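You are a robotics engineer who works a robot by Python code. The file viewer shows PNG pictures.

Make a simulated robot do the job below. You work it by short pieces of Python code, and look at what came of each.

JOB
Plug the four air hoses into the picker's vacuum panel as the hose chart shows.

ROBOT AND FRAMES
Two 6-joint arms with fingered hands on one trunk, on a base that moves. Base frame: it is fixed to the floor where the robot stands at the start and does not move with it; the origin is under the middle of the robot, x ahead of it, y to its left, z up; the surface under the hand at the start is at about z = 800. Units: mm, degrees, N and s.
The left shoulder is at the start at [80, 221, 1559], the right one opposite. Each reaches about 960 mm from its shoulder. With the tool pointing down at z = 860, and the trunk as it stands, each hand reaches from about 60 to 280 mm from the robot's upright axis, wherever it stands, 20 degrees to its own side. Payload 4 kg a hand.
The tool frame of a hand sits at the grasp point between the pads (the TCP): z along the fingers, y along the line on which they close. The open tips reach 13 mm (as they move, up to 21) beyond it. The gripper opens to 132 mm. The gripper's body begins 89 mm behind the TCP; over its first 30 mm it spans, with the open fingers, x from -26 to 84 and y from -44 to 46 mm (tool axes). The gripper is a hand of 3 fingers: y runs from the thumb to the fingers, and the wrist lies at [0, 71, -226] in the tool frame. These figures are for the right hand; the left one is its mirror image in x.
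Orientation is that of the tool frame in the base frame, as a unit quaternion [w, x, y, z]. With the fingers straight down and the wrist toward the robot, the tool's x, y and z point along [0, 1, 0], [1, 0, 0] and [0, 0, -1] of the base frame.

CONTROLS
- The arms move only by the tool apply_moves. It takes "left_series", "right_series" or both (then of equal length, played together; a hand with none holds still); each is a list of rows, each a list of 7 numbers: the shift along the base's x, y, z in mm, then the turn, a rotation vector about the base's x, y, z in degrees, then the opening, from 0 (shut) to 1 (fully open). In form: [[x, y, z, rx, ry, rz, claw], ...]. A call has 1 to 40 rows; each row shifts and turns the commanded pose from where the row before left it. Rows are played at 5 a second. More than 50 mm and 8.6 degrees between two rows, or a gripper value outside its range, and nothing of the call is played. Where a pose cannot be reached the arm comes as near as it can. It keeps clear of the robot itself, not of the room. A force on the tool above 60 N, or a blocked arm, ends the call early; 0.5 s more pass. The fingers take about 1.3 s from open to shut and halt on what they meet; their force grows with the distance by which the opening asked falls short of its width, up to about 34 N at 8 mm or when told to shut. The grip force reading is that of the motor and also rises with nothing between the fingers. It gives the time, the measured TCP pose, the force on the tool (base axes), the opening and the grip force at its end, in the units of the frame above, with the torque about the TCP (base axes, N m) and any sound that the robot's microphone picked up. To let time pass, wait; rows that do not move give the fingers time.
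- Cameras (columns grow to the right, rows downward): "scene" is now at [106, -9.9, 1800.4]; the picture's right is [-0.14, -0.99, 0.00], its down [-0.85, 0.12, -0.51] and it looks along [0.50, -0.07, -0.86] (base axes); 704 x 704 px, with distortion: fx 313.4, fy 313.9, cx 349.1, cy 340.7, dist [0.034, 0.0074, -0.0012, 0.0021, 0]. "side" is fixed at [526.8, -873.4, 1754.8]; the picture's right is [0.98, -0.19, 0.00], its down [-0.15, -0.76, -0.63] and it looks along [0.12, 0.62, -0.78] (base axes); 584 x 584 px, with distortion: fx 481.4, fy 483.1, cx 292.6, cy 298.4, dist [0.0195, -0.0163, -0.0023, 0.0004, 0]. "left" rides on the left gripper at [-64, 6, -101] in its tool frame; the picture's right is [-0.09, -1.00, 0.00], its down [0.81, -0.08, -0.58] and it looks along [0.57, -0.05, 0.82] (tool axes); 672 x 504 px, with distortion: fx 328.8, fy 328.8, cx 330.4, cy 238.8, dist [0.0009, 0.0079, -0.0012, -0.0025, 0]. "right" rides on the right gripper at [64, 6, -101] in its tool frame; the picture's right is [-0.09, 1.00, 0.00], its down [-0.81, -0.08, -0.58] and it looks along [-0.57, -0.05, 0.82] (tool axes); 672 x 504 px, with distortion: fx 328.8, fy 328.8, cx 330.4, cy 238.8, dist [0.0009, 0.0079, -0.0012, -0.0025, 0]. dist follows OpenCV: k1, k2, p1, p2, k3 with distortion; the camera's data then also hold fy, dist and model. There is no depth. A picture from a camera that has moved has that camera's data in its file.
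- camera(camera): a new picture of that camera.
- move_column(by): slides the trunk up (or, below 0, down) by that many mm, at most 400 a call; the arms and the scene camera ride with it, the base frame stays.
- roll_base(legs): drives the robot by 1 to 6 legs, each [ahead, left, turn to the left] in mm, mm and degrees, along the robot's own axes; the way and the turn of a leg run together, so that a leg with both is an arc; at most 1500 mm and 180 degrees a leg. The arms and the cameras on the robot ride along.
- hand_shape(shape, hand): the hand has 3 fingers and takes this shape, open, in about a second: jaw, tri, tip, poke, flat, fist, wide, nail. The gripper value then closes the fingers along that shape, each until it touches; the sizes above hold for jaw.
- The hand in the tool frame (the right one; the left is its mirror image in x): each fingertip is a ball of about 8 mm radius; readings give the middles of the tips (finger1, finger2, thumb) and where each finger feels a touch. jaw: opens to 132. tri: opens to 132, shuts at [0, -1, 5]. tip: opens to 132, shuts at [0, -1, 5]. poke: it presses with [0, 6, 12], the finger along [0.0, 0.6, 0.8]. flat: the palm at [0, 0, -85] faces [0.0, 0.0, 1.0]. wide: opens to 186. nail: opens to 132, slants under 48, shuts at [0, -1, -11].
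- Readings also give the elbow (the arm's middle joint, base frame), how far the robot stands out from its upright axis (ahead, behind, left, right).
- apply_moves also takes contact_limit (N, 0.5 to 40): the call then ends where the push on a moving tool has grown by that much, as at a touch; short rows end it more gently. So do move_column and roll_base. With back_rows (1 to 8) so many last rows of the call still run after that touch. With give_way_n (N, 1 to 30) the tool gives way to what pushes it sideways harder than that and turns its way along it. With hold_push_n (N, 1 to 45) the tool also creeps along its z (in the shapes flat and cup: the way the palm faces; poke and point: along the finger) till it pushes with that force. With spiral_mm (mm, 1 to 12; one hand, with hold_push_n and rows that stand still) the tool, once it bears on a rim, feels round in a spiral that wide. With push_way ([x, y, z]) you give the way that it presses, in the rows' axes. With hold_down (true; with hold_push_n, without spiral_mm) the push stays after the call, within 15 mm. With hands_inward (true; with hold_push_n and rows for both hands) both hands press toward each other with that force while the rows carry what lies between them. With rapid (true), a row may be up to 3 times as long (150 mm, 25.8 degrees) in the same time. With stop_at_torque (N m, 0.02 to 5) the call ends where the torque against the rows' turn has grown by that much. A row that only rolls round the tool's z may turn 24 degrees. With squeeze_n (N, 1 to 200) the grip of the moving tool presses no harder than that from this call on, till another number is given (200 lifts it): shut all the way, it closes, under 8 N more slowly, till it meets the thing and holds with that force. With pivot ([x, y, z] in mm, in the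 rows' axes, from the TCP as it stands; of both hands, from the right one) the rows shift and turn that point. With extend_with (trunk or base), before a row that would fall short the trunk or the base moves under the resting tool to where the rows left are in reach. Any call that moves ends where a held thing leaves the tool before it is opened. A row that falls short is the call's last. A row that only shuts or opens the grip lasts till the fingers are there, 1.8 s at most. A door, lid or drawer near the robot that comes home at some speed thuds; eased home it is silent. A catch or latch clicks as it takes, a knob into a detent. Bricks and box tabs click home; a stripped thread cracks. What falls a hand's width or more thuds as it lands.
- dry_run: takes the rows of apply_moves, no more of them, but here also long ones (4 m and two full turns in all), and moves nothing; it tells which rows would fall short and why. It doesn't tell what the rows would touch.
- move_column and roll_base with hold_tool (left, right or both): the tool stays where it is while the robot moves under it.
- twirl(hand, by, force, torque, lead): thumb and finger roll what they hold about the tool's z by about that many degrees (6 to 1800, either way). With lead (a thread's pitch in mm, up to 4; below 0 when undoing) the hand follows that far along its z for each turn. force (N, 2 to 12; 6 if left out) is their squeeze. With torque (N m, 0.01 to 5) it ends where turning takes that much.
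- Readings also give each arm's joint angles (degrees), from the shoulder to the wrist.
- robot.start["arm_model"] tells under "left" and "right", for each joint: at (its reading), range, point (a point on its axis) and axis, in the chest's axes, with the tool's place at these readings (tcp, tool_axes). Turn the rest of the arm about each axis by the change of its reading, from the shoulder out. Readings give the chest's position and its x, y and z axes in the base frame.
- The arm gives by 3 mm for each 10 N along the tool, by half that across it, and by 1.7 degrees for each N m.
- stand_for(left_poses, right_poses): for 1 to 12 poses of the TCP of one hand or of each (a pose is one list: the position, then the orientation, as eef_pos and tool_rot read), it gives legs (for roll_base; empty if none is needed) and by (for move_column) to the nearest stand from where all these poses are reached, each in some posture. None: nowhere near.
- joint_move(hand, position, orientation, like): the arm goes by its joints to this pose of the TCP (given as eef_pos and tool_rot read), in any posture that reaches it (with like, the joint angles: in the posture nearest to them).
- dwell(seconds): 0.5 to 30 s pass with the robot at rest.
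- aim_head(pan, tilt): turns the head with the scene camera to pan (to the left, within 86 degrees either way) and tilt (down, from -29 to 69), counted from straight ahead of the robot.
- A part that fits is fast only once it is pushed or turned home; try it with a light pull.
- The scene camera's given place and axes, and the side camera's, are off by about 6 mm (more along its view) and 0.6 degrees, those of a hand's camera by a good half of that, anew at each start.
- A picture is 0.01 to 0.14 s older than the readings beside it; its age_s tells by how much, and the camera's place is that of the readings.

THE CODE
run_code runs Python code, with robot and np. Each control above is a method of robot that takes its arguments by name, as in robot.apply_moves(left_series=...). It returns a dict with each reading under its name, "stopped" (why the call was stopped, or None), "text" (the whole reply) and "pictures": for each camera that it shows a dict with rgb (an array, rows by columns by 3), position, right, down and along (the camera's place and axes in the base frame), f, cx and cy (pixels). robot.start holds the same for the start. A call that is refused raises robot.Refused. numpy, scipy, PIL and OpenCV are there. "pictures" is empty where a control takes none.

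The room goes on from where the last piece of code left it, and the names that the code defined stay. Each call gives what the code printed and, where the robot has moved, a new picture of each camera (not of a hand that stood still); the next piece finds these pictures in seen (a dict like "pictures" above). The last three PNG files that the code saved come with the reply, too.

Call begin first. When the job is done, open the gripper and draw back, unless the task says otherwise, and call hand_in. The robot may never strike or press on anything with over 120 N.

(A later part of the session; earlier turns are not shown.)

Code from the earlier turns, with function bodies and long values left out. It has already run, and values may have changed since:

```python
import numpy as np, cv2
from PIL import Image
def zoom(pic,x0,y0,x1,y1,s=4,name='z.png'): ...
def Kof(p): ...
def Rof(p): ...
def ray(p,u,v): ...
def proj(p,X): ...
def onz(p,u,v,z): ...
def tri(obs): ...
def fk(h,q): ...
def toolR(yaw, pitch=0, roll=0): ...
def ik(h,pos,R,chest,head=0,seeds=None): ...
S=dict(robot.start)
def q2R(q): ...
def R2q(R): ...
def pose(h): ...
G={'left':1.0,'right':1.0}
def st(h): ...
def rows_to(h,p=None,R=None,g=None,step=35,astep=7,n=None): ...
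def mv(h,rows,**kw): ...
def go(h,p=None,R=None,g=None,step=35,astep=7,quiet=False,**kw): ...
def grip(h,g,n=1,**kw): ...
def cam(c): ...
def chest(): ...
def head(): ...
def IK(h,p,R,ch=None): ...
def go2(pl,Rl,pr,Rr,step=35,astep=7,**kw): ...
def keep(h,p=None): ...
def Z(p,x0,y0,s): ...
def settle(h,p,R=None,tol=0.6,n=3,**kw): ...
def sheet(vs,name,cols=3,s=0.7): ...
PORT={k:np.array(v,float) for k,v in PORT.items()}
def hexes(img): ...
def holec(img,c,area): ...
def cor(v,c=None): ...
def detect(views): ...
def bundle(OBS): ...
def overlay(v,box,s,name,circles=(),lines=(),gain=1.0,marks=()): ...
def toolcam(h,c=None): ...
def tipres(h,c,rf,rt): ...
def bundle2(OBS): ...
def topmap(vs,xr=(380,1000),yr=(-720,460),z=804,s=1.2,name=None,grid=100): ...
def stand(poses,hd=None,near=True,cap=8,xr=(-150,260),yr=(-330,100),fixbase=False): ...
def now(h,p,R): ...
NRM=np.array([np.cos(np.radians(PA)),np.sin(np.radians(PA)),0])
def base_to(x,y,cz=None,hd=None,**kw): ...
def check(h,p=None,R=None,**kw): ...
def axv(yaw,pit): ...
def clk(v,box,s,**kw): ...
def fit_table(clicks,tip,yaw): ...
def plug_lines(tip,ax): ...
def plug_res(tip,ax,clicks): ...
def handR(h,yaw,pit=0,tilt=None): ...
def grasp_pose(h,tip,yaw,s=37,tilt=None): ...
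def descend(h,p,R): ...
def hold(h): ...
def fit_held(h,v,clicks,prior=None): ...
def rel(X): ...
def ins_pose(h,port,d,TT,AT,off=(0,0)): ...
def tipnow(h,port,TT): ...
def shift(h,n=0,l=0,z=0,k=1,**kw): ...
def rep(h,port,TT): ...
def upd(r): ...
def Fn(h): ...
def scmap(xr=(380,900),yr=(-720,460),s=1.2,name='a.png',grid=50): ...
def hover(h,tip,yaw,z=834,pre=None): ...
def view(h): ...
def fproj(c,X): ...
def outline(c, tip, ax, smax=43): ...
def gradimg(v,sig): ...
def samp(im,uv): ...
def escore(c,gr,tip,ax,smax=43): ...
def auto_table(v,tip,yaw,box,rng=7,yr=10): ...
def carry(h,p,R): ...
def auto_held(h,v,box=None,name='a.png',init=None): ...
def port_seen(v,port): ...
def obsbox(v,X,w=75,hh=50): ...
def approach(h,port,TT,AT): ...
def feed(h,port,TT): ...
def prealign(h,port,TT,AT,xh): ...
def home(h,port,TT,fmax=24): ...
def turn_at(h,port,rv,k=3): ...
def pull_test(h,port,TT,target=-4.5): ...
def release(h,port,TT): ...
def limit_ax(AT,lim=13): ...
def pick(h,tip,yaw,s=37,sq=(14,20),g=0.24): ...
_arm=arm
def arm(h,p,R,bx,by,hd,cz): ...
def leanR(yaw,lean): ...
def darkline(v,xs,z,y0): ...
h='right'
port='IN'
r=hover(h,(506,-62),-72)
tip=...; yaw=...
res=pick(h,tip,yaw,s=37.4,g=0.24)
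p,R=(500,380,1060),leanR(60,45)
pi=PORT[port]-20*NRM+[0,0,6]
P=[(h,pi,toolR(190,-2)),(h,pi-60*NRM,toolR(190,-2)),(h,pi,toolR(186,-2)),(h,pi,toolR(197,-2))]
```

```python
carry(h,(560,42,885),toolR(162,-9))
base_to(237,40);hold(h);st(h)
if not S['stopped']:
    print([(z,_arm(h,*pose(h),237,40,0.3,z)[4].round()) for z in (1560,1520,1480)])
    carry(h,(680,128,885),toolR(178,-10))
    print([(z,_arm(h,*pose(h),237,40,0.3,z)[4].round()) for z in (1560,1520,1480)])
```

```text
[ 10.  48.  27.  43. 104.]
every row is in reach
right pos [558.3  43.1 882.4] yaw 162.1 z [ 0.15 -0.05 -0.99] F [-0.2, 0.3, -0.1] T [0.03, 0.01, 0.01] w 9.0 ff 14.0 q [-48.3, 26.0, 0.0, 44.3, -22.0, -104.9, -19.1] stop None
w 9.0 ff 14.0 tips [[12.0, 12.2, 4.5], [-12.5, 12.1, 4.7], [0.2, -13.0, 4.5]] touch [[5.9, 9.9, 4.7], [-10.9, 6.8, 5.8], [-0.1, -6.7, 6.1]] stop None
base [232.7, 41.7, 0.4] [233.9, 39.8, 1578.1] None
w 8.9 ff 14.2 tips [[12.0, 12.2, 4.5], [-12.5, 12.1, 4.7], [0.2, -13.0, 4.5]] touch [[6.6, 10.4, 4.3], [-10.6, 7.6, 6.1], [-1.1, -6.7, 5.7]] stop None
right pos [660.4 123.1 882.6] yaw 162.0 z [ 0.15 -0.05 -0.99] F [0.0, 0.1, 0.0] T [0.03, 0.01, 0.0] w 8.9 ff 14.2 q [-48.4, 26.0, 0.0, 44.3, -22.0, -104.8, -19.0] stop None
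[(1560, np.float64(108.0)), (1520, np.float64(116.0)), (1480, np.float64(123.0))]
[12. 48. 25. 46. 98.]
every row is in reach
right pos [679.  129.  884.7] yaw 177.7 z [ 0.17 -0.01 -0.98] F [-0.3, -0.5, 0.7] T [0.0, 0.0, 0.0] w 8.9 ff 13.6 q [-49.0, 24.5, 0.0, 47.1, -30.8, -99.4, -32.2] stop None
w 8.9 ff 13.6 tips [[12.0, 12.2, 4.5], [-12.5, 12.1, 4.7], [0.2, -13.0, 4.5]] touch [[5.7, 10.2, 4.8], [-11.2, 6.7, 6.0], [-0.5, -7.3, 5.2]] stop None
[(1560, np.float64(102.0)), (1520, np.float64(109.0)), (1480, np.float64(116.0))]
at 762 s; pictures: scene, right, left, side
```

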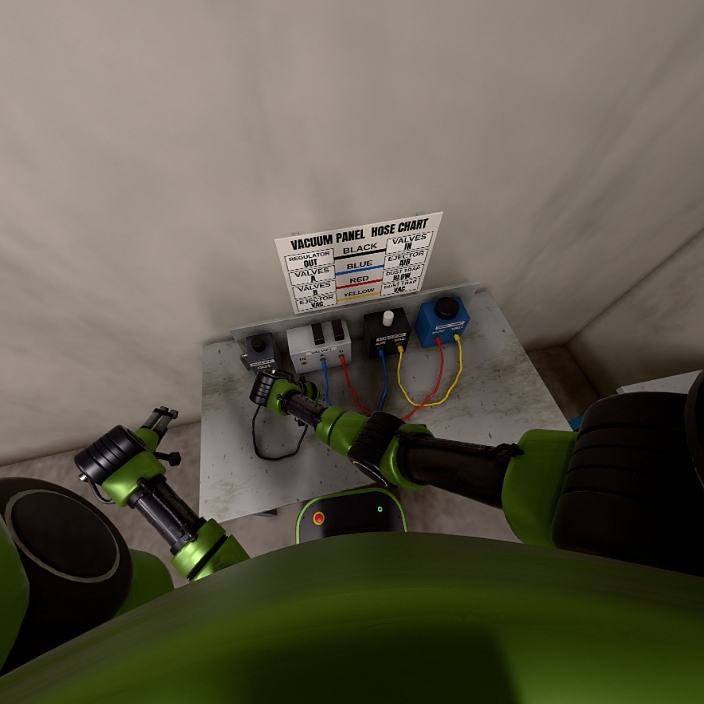

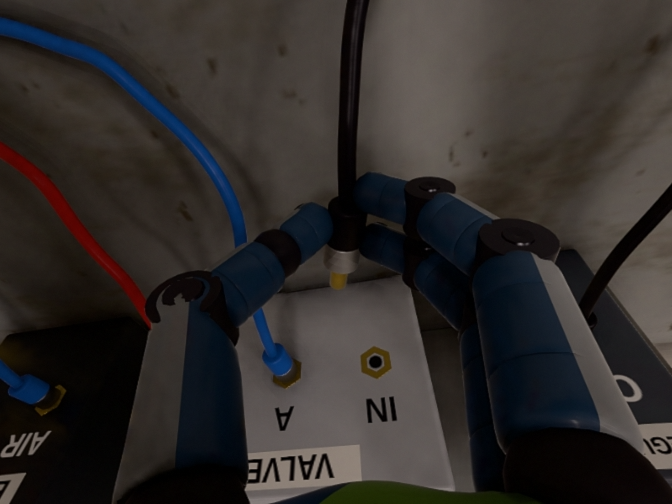

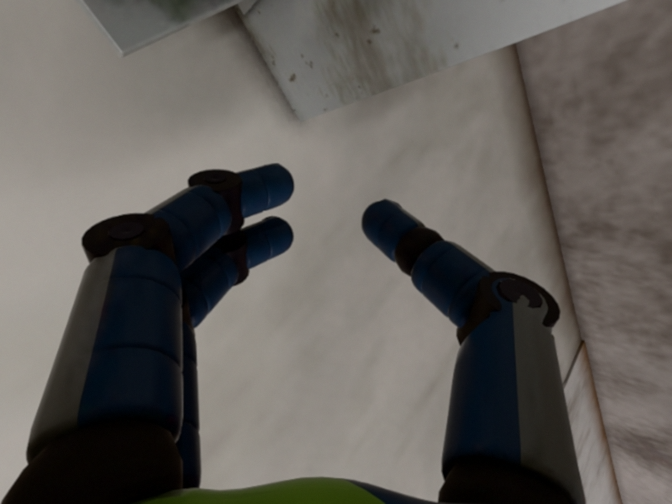

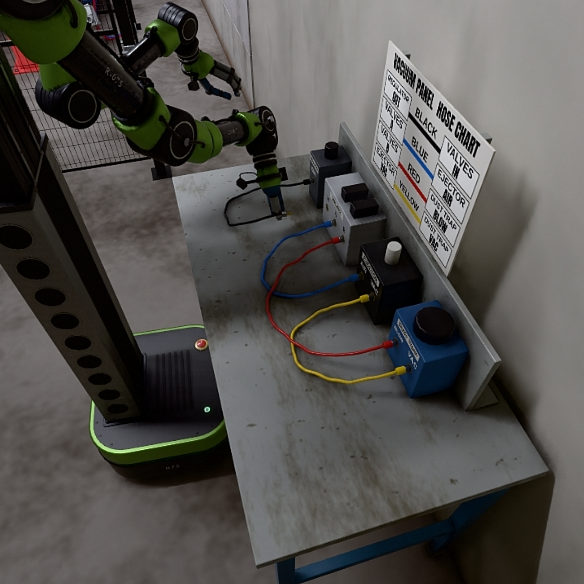

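```python
upd(robot.move_column(by=float(1525-chest()[2]),hold_tool='right'));st(h)
carry(h,(725,131,882),toolR(193,-4))
pi=PORT[port]-20*NRM+[0,0,6]
x,y,cz=stand([(h,pi,toolR(193,-2)),(h,pi-35*NRM,toolR(193,-2)),(h,pi+[4,0,0],toolR(188,-2)),(h,pose(h)[0],pose(h)[1])],fixbase=True)
upd(robot.move_column(by=float(cz-chest()[2]),hold_tool='right'));st(h);st('left')
upd(robot.dwell(seconds=0.6))
TT,AT,xh=auto_held(h,view(h))
```

```text
right pos [680.5 128.5 885.9] yaw 177.8 z [ 0.17 -0.01 -0.98] F [-1.3, -0.7, 0.6] T [-0.01, -0.01, 0.0] w 9.0 ff 13.9 q [-49.0, 20.7, 0.0, 62.0, -32.4, -108.8, -38.2] stop None
[14. 44. 27. 51. 97.]
every row is in reach
right pos [723.8 131.9 880.8] yaw -166.9 z [ 0.06  0.01 -1.  ] F [0.5, 0.5, -0.8] T [-0.03, 0.02, 0.02] w 9.0 ff 14.5 q [-44.7, 27.2, 0.0, 51.6, -35.3, -98.1, -55.8] stop None
w 9.0 ff 14.5 tips [[12.0, 12.2, 4.5], [-12.5, 12.1, 4.7], [0.2, -13.0, 4.5]] touch [[5.2, 9.2, 5.1], [-11.2, 6.7, 6.1], [-1.4, -6.4, 6.4]] stop None
stand 232.8 41.9 0.4 1460.0 margin 7.2 [[10.0, 39.0, 39.0, 43.0, 98.0], [11.0, 41.0, 32.0, 55.0, 104.0], [8.0, 38.0, 42.0, 38.0, 99.0], [7.0, 44.0, 25.0, 66.0, 108.0]]
right pos [723.4 131.5 881.1] yaw -166.8 z [ 0.06  0.01 -1.  ] F [-0.4, 0.4, -1.1] T [-0.01, -0.02, -0.01] w 8.9 ff 13.8 q [-44.7, 24.5, 0.0, 67.1, -37.1, -108.4, -63.6] stop None
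left pos [606.1 459.1 944.2] yaw 67.5 z [ 0.71  0.   -0.71] F [0.0, -1.2, 0.5] T [0.0, -0.04, 0.0] w 26.4 ff 0.1 q [42.1, -21.7, 0.0, 125.9, -8.1, -84.6, -65.5] stop None
held [37.29 -5.71  7.84 -9.66  2.48] mid [-0.85  0.5   6.26] score 1.0913080264826902 [np.float64(1.091), np.float64(1.091), np.float64(1.091), np.float64(1.091), np.float64(1.091)]
at 767 s; pictures: scene, right, left, side, a.png
```

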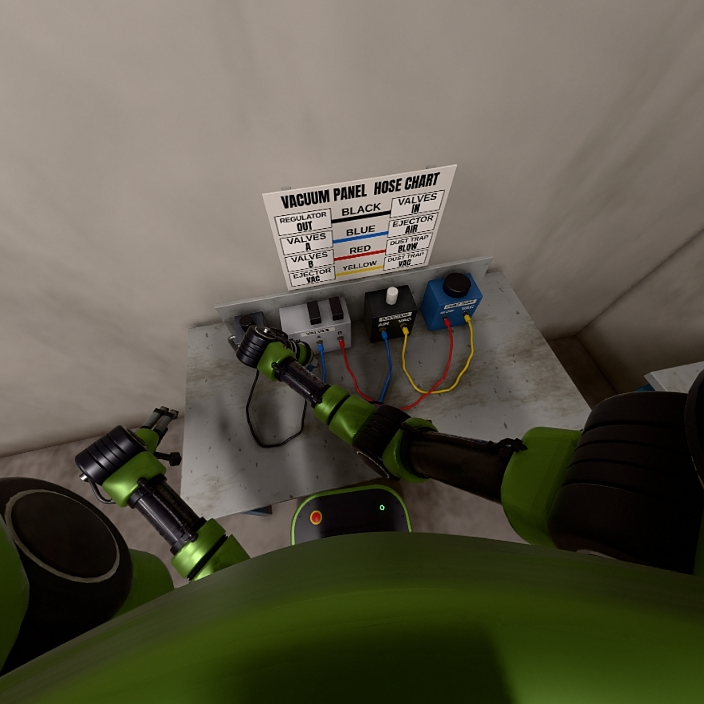

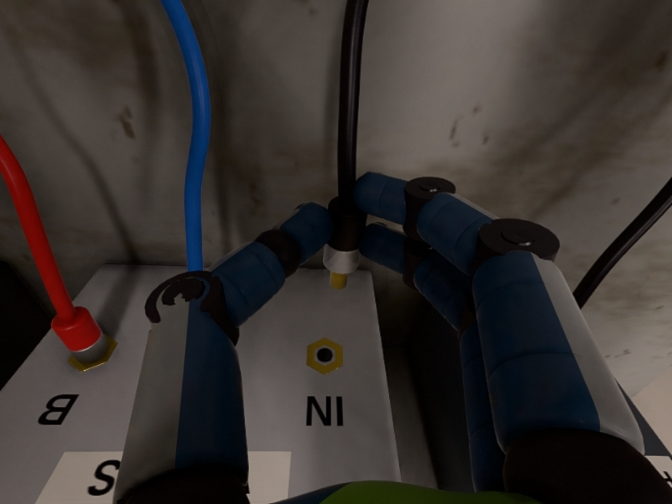

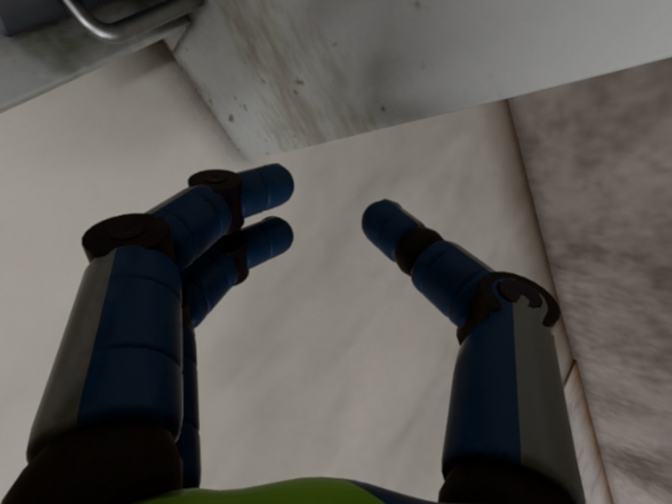

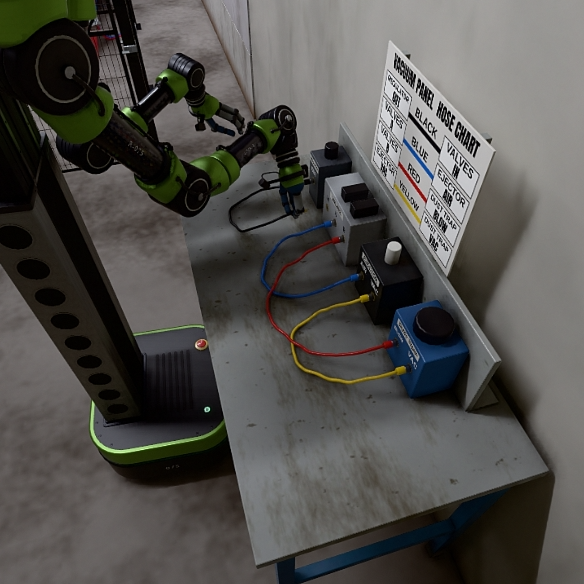

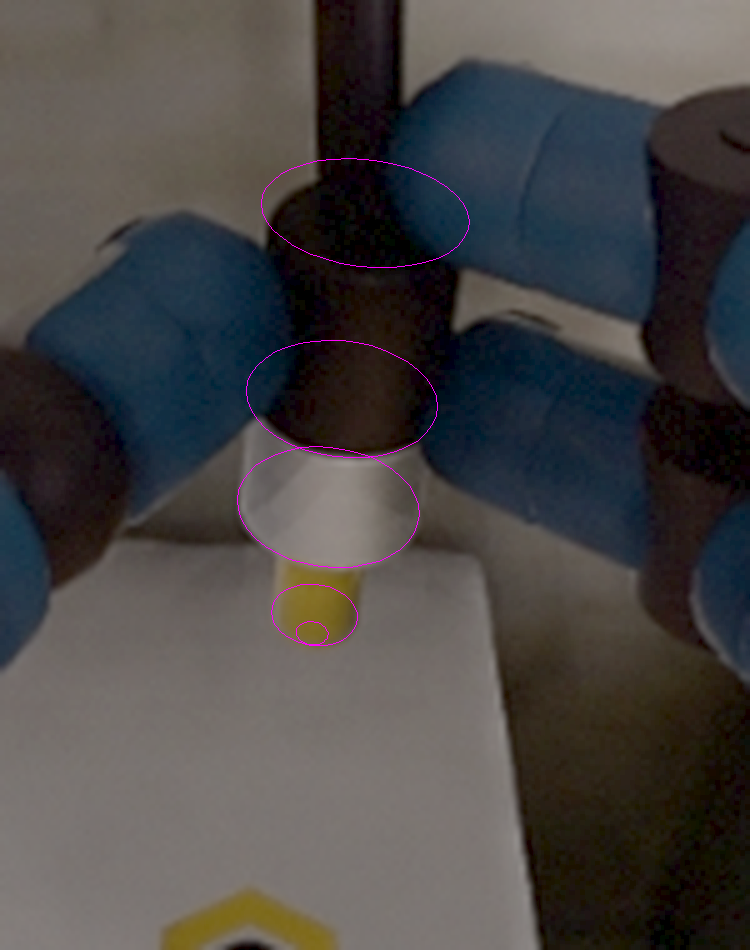

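```python
TT,AT,xh=prealign(h,port,TT,AT,xh)
approach(h,port,TT,limit_ax(AT));st(h)
```

```text
held [37.66 -5.6   7.91 -9.54  1.85] mid [-1.19  0.53  6.73] score 1.019954389328569 [np.float64(1.02)]
[ 13.  41.  32.  55. 102.] [11. 39. 38. 44. 98.]
port seen - model: l,z 0.58 0.45
port seen - model: l,z 0.32 -0.3
port seen - model: l,z 1.18 0.13
port seen - model: l,z -0.7 -0.7
[[7.2  1.12 1.62]
 [6.84 1.41 2.45]
 [8.11 0.96 1.16]
 [7.2  1.2  3.15]]
tip n,l,z [-5.5  -0.97  0.9 ] F n,l,z [-0.03 -0.3  -0.4 ] T [0.0, 0.0, 0.02] w 8.9 ff 13.5 | None []
right pos [775.6 130.1 883.5] yaw -164.6 z [ 0.03  0.   -1.  ] F [0.0, -0.3, -0.4] T [0.0, 0.0, 0.02] w 8.9 ff 13.5 q [-40.7, 33.1, 0.0, 53.6, -37.2, -102.2, -66.9] stop None
at 778 s; pictures: scene, right, side, b.png, a.png
```

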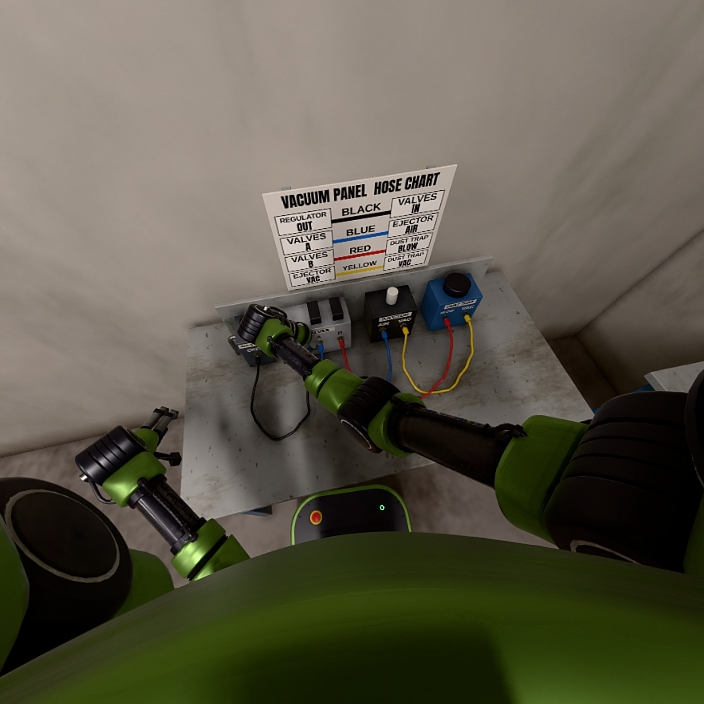

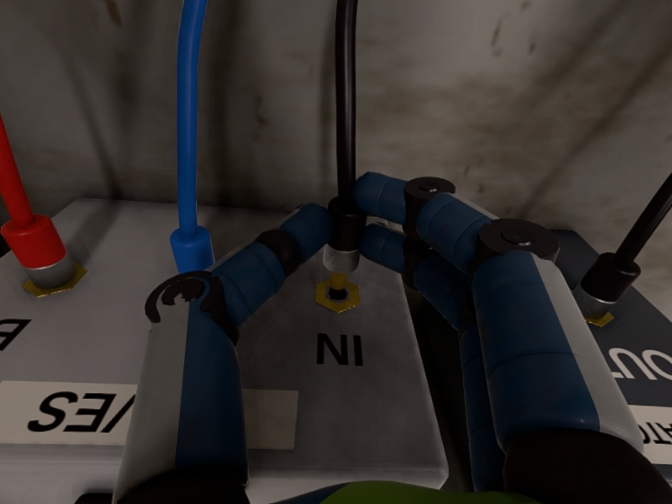

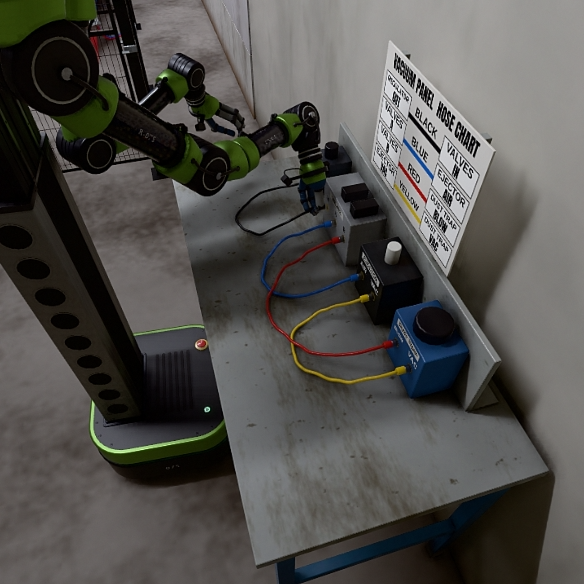

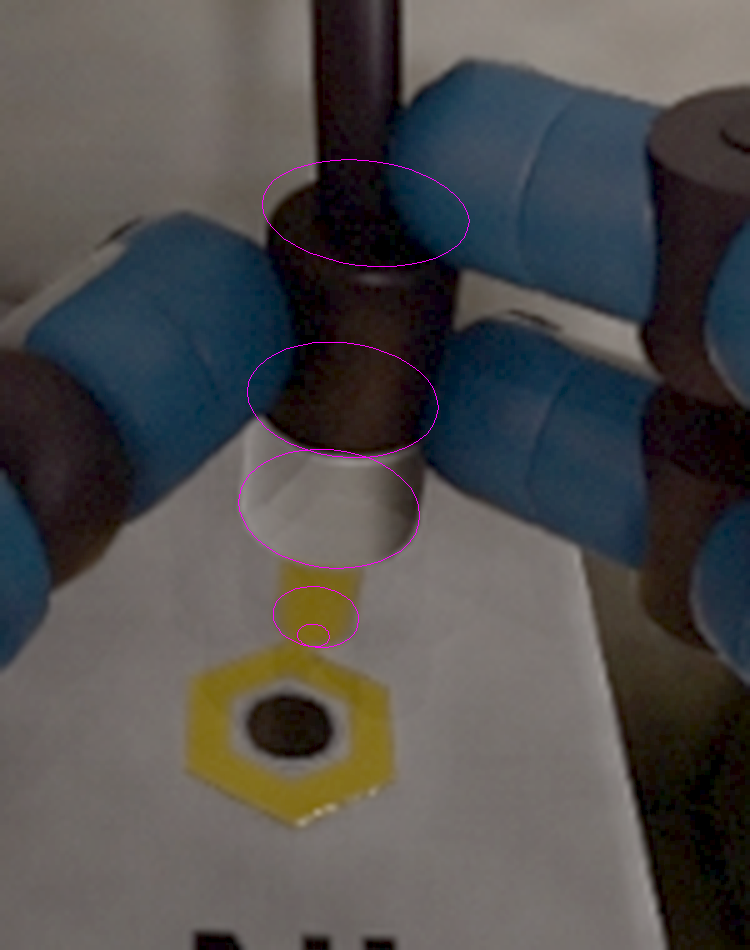

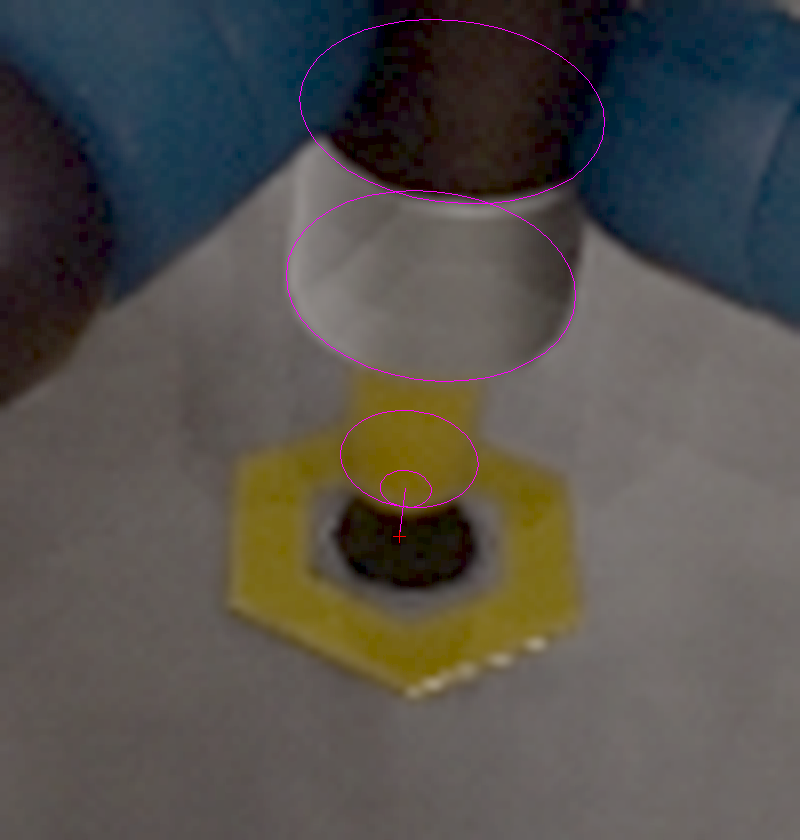

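```python
feed(h,port,TT)
```

```text
tip n,l,z [-2.31 -1.18  0.6 ] F n,l,z [-0.28  0.23 -0.8 ] T [0.01, 0.01, 0.0] w 8.9 ff 13.9 | None []
tip n,l,z [2.34 0.08 1.3 ] F n,l,z [ 0.19 -0.12  0.2 ] T [0.0, -0.03, -0.03] w 8.9 ff 14.1 | None []
tip n,l,z [ 5.51 -1.27  0.3 ] F n,l,z [-1.4   2.05 -0.4 ] T [0.0, 0.02, 0.02] w 8.7 ff 14.1 | None []
tip n,l,z [ 5.61 -2.28  0.92] F n,l,z [-3.4   1.14  1.  ] T [-0.02, -0.02, 0.05] w 9.2 ff 19.8 | None []
tip n,l,z [11.34 -1.24  0.42] F n,l,z [-4.59  1.36 -1.3 ] T [-0.02, 0.01, 0.04] w 9.2 ff 19.9 | None []
tip n,l,z [11.34 -1.24  0.52] F n,l,z [-4.24  0.83  0.2 ] T [0.01, 0.01, 0.03] w 9.2 ff 20.3 | None []
w 9.2 ff 20.3 tips [[12.2, 10.5, 4.6], [-11.7, 12.9, 6.1], [-0.1, -12.4, 4.1]] touch [[5.5, 10.3, 4.4], [-11.1, 7.7, 6.3], [-0.9, -6.0, 4.3]] stop None
at 785 s; pictures: scene, right, side, b.png
```

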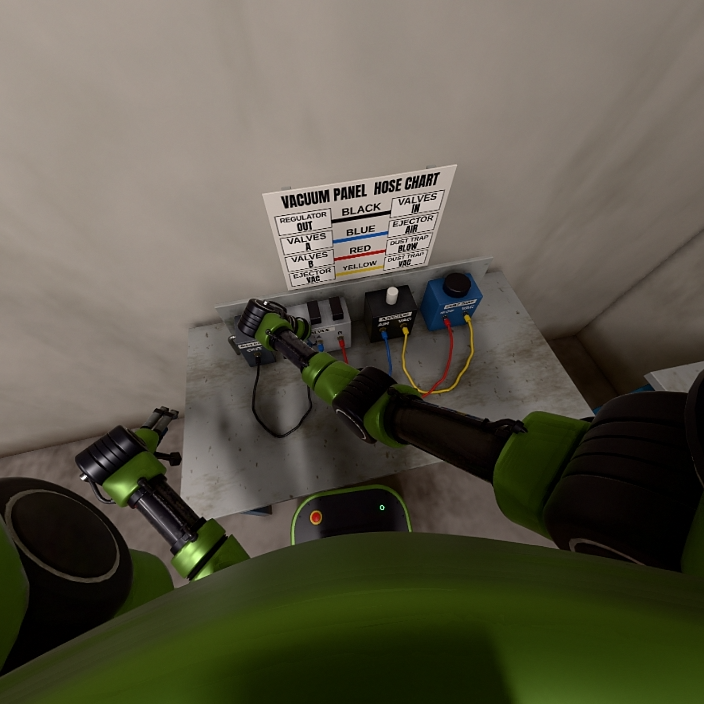

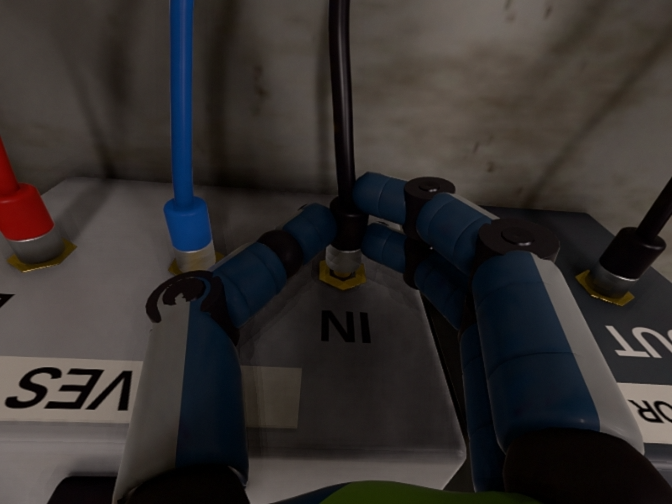

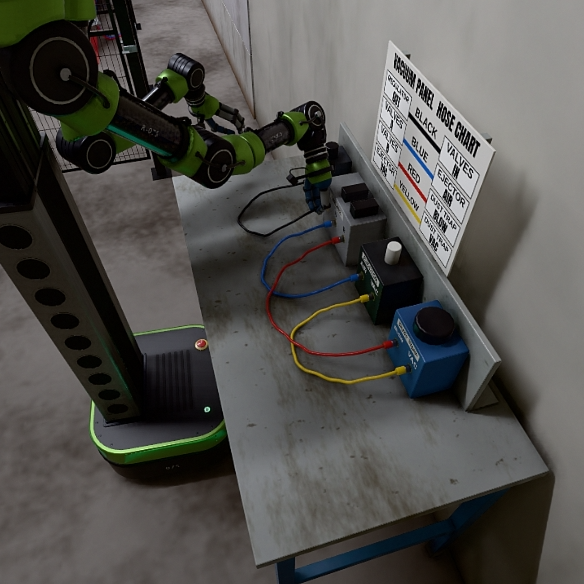

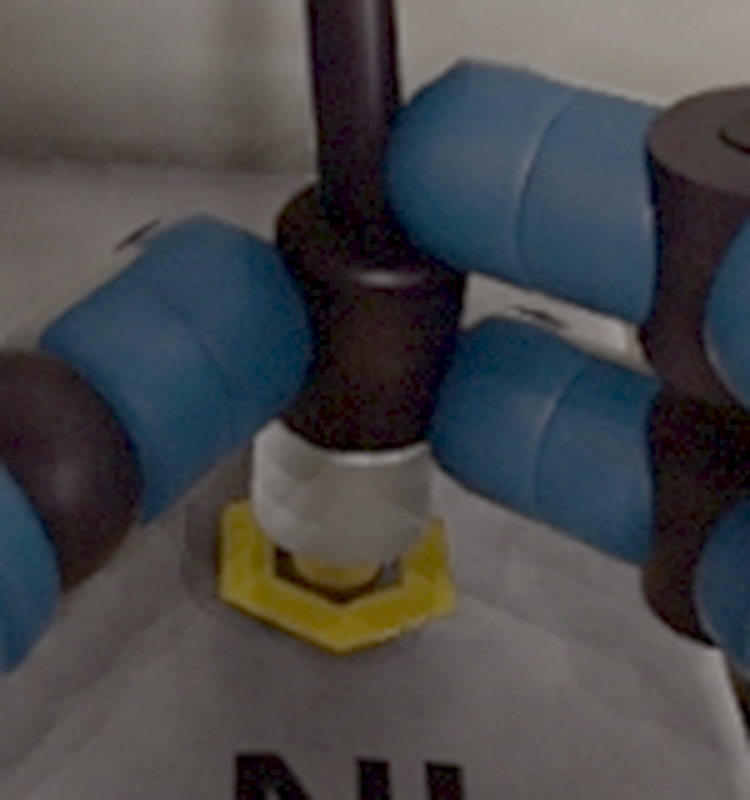

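```python
turn_at(h,port,[0,0,1],k=1);rep(h,port,TT)
ok=home(h,port,TT,fmax=21)
```

```text
tip n,l,z [11.4  -1.06  0.55] F n,l,z [-3.56  1.56  0.1 ] T [-0.02, 0.02, 0.04] w 9.2 ff 20.1 | None []
tip n,l,z [11.59 -1.18  0.15] F n,l,z [-5.68  1.47  0.4 ] T [0.0, 0.0, 0.03] w 9.2 ff 20.2 | None []
tip n,l,z [10.59 -1.72 -0.13] F n,l,z [-8.27  2.73  1.7 ] T [0.02, 0.04, 0.08] w 9.3 ff 20.2 | None []
tip n,l,z [12.18 -1.86 -0.6 ] F n,l,z [-11.14   1.11   2.3 ] T [0.04, 0.0, 0.04] w 9.1 ff 19.6 | None []
>> heard: snap
tip n,l,z [14.79 -0.91 -1.2 ] F n,l,z [-10.64   1.16   1.3 ] T [0.04, 0.01, 0.08] w 9.2 ff 19.9 | None [('heard', 'snap')]
tip n,l,z [17.   -0.93 -1.1 ] F n,l,z [-11.69   1.67   1.8 ] T [0.0, -0.02, 0.04] w 9.2 ff 19.7 | None []
tip n,l,z [17.   -0.93 -1.1 ] F n,l,z [-10.53   1.25   2.  ] T [0.05, 0.05, 0.07] w 9.2 ff 20.3 | None []
w 9.2 ff 20.3 tips [[12.3, 11.1, 4.7], [-11.7, 12.9, 6.1], [0.0, -11.1, 3.6]] touch [[5.5, 11.2, 5.5], [-11.2, 7.8, 6.0], [-1.2, -6.1, 5.7]] stop None
SNAPPED True
at 790 s; pictures: scene, right, side, a.png
```

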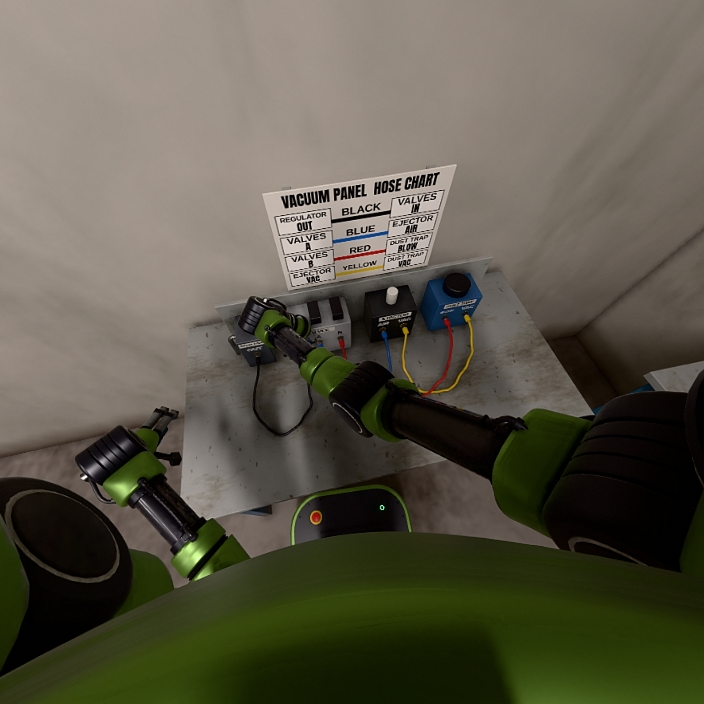

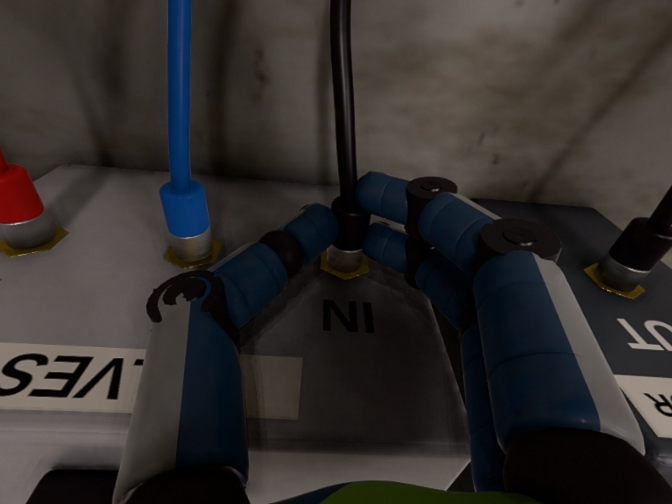

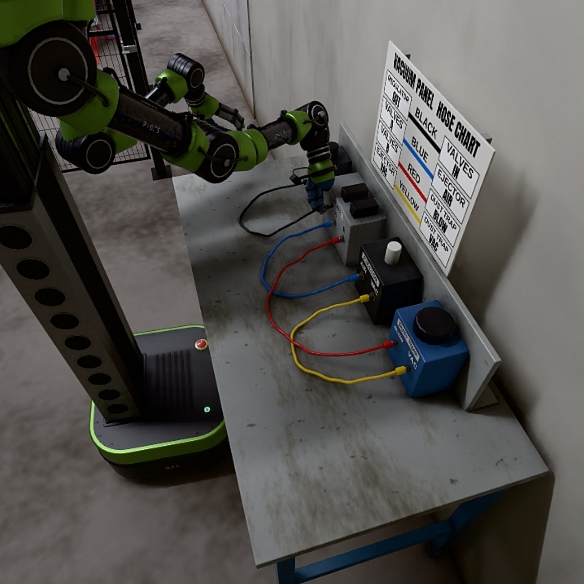

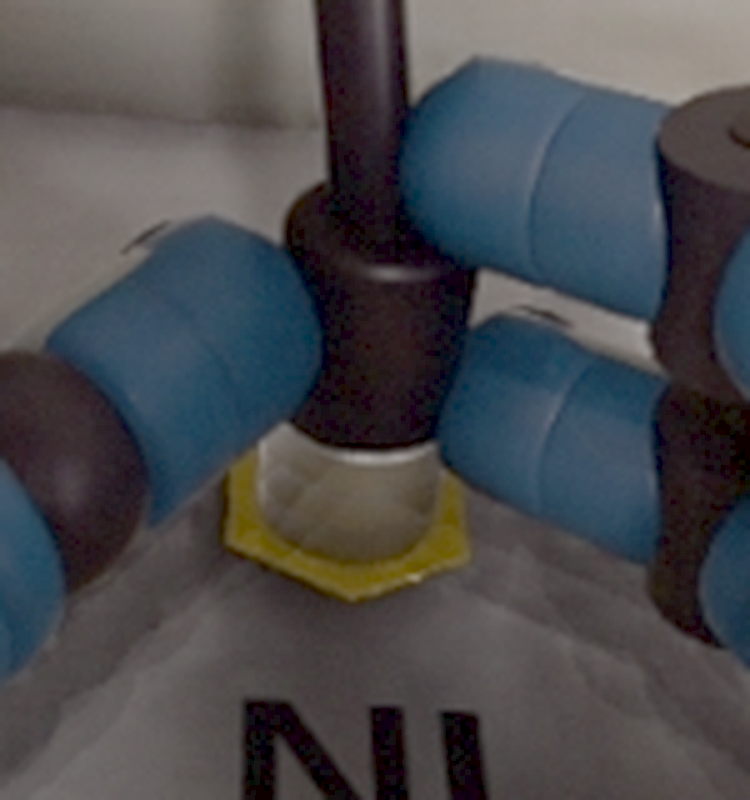

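```python
pull_test(h,port,TT)
release(h,port,TT)
```

```text
tip n,l,z [16.98 -0.81 -0.3 ] F n,l,z [ 3.22 -0.92  1.  ] T [0.0, -0.08, -0.04] w 8.9 ff 19.9 | None []
tip n,l,z [16.19 -0.91  0.28] F n,l,z [ 8.41 -1.34  0.  ] T [0.02, -0.06, -0.02] w 8.7 ff 20.1 | None []
tip n,l,z [16.74 -0.97 -0.15] F n,l,z [-3.17 -1.59  1.  ] T [0.03, -0.01, -0.03] w 8.7 ff 19.8 | None []
tip n,l,z [16.66 -0.96 -0.27] F n,l,z [-2.76 -1.43  0.6 ] T [-0.01, -0.03, 0.0] w 8.7 ff 20.0 | None []
right pos [797.7 132.1 882.4] yaw -164.0 z [ 0.03  0.   -1.  ] F [-0.6, 0.4, -0.3] T [0.02, 0.0, -0.01] w 30.7 ff 0.0 q [-39.5, 37.3, 0.0, 46.0, -37.2, -98.6, -66.3] stop None
right pos [747.4 126.  915.4] yaw -164.0 z [ 0.02  0.   -1.  ] F [0.2, -0.3, 0.0] T [0.0, 0.0, -0.01] w 29.9 ff 0.0 q [-42.3, 27.4, 0.0, 68.1, -38.6, -110.1, -71.8] stop None
at 800 s; pictures: scene, right, side, b.png
```

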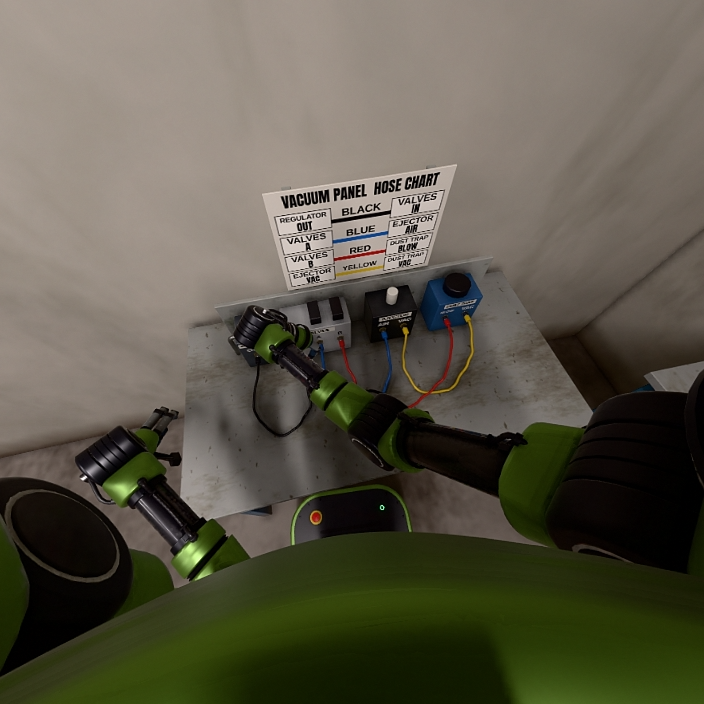

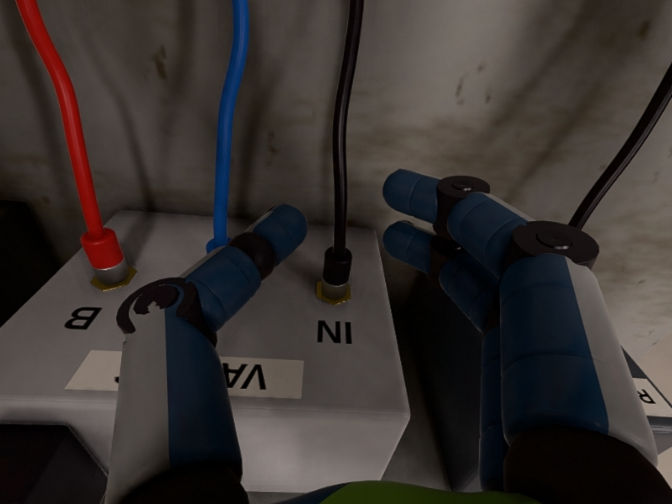

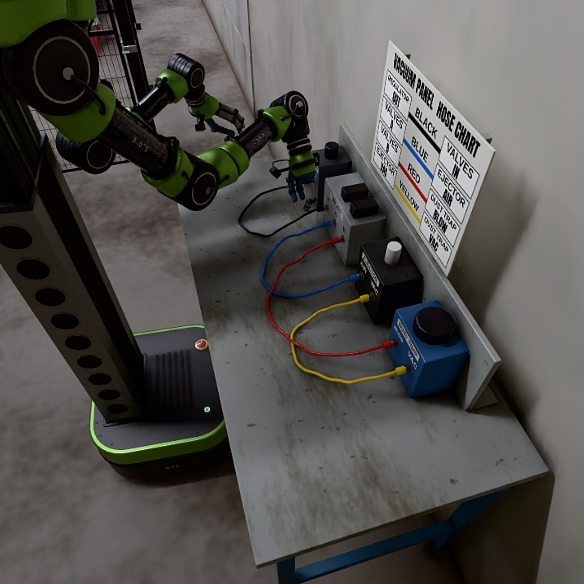

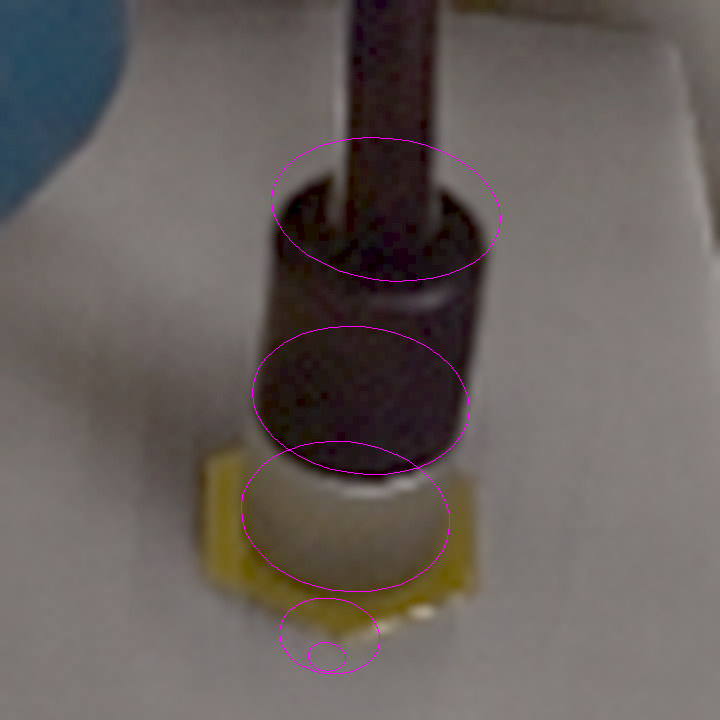

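```python
upd(robot.move_column(by=70));st(h)
crops={}
def grab(v,pn):
    u=proj(cor(v),PORT[pn]-12*NRM);b=(int(u[0]-30),int(u[1]-32),int(u[0]+30),int(u[1]+28))
    im=Image.fromarray(np.clip(v['rgb'].astype(float)*1.9,0,255).astype(np.uint8)).crop(b).resize((300,300),Image.LANCZOS)
    from PIL import ImageDraw
    ImageDraw.Draw(im).text((4,4),pn,fill=(0,255,0));crops[pn]=im
G[h]=0.6
for pn in ['IN','A','B','AIR','eVAC','BLOW','dVAC']:
    p=PORT[pn]-85*NRM;p[2]=935;R=toolR(186,-8)
    print(pn,p,now(h,p,R))
    if not check(h,p,R): break
    go(h,p,R,quiet=True);upd(robot.dwell(seconds=0.6));v=view(h);grab(v,pn)
M=Image.new('RGB',(1200,600))
for i,(k,im) in enumerate(crops.items()): M.paste(im,(300*(i%4),300*(i//4)))
M.save('a.png');st(h)
```

```text
right pos [745.7 127.3 984.1] yaw -164.0 z [ 0.02  0.   -1.  ] F [1.2, -0.3, 0.0] T [0.04, 0.02, 0.01] w 29.9 ff 0.1 q [-42.4, 27.5, 0.0, 68.4, -38.6, -110.3, -71.9] stop None
IN [734.39 127.79 935.  ] [  8.  44.  25.  63. 107.]
every row is in reach
A [740.61  63.17 935.  ] [  9.  38.  18.  74. 106.]
every row is in reach
B [746.84  -1.45 935.  ] [ 11.  31.  13.  81. 104.]
every row is in reach
AIR [ 760.5 -137.   935. ] [21. 14.  6. 90. 94.]
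every row is in reach
eVAC [ 767.61 -204.21  935.  ] [26.  5.  6. 91. 89.]
every row is in reach
BLOW [ 781.45 -340.51  935.  ] [ 32. -13.   9.  86.  77.]
every row is in reach
dVAC [ 787.71 -408.34  935.  ] [ 29. -21.  13.  81.  71.]
every row is in reach
right pos [ 785.8 -409.6  936.4] yaw -173.5 z [ 0.14  0.02 -0.99] F [-0.6, 0.0, -0.3] T [0.02, -0.02, 0.0] w 79.2 ff 0.0 q [21.0, 12.5, 0.0, 82.2, -33.2, -71.1, -109.9] stop None
at 815 s; pictures: scene, right, left, side, a.png
```

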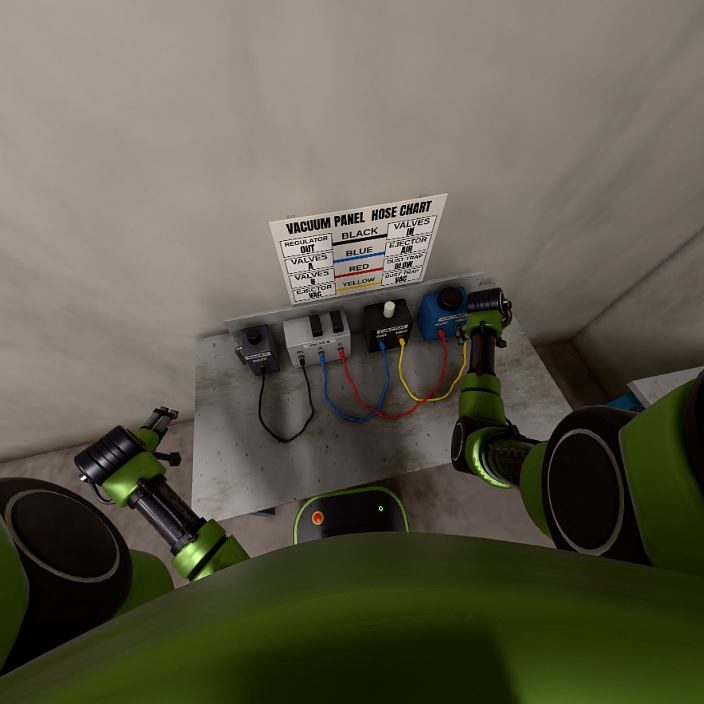

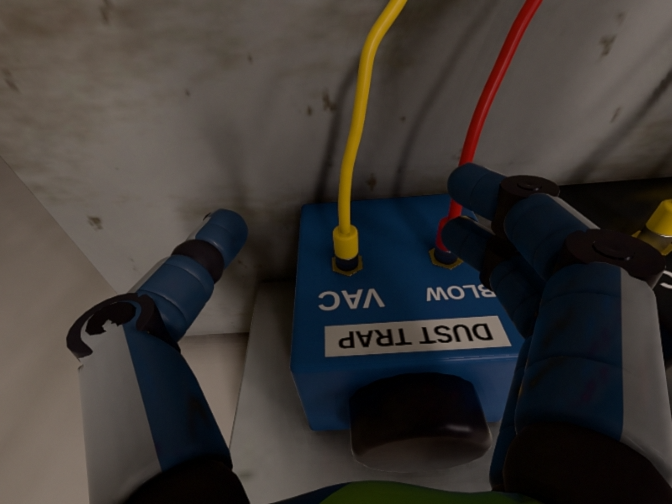

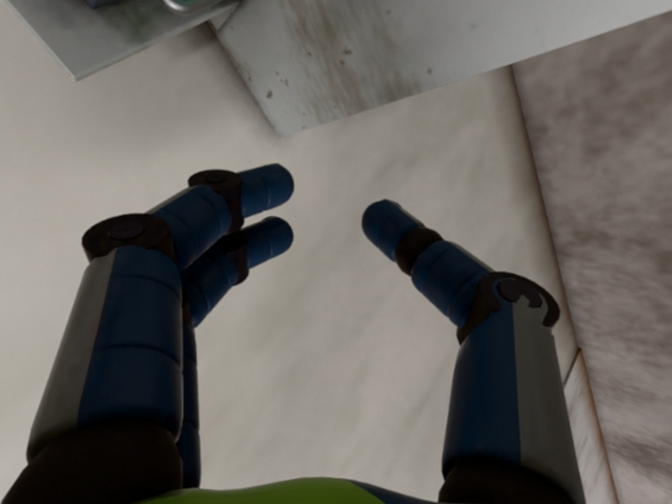

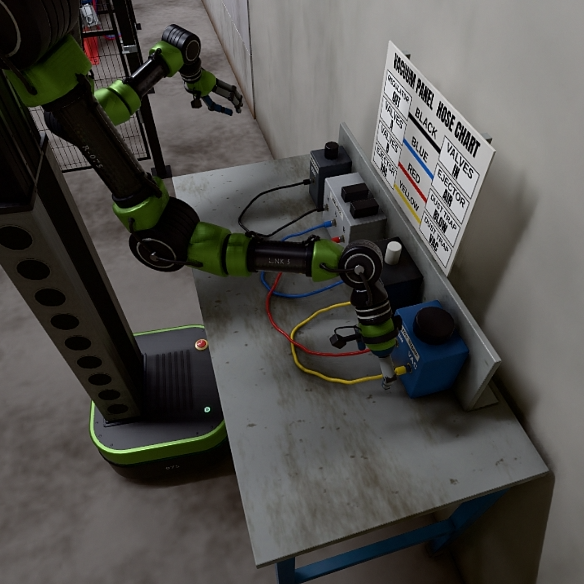

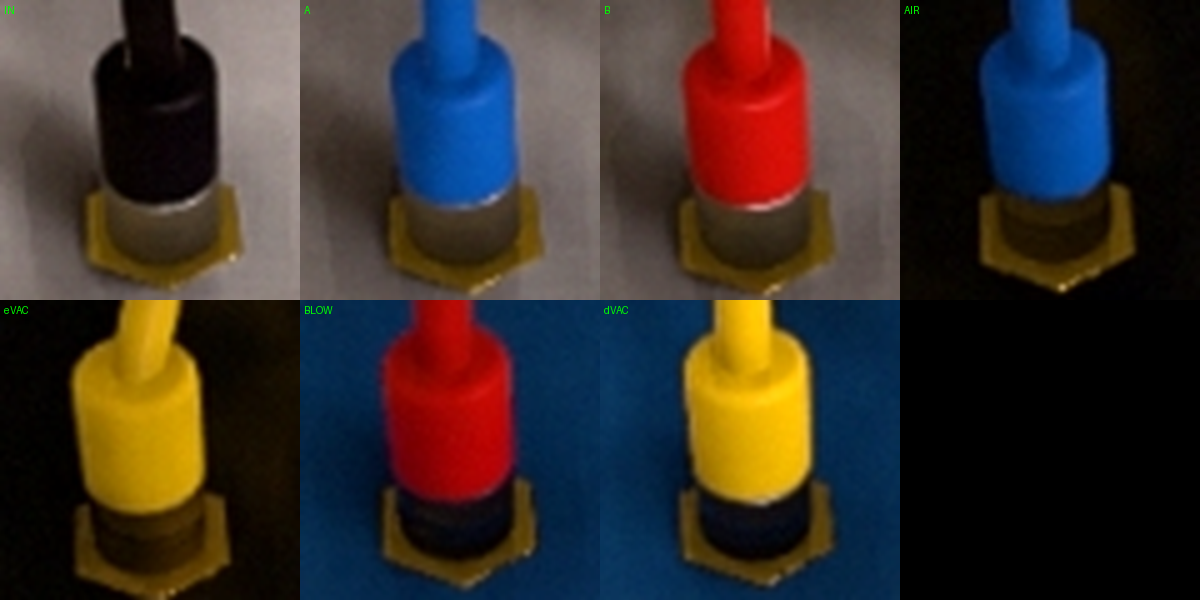

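```python
p,R=(620,-400,1010),toolR(175,-25)
if check('right',p,R): go('right',p,R,g=1.0)
mv('left',[[0,0,0,0,0,0,1.0]]*3);G['left']=1.0
mv('right',[[0,0,0,0,0,0,1.0]]*3)
base_to(0,0)
upd(robot.dwell(seconds=2));st('left');st('right')
sd=cam('side');sc=cam('scene')
s0=robot.start['pictures']['side']
M=Image.new('RGB',(1500,900))
for i,pic in enumerate((s0,sd)):
    M.paste(Image.fromarray(np.clip(pic['rgb']*1.4,0,255).astype(np.uint8)).crop((230,120,480,420)).resize((750,900),Image.LANCZOS),(750*i,0))
M.save('a.png')
zoom(sc,200,170,470,400,4,'b.png')
```

```text
every row is in reach
right pos [ 622.  -400.6 1012.5] yaw 174.9 z [ 0.42 -0.04 -0.91] F [0.6, 0.1, -0.1] T [0.0, -0.02, 0.01] w 131.4 ff 0.0 q [32.9, -18.0, 0.0, 123.7, -27.1, -68.1, -106.7] stop None
base [-1.6, -5.0, 0.2] [-2.4, -2.3, 1527.5] None
left pos [ 373.8  414.8 1012. ] yaw 67.4 z [ 0.71  0.   -0.71] F [-0.2, -0.4, 0.7] T [-0.02, -0.01, 0.02] w 130.8 ff 0.1 q [42.1, -21.5, 0.0, 125.9, -8.1, -84.9, -65.5] stop None
right pos [ 386.4 -444.  1011.9] yaw 174.6 z [ 0.42 -0.04 -0.91] F [0.1, 0.0, 0.0] T [0.03, 0.0, 0.0] w 131.4 ff 0.1 q [32.9, -18.1, 0.0, 123.7, -27.2, -67.8, -106.5] stop None
at 824 s; pictures: scene, right, left, side, a.png, b.png
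```

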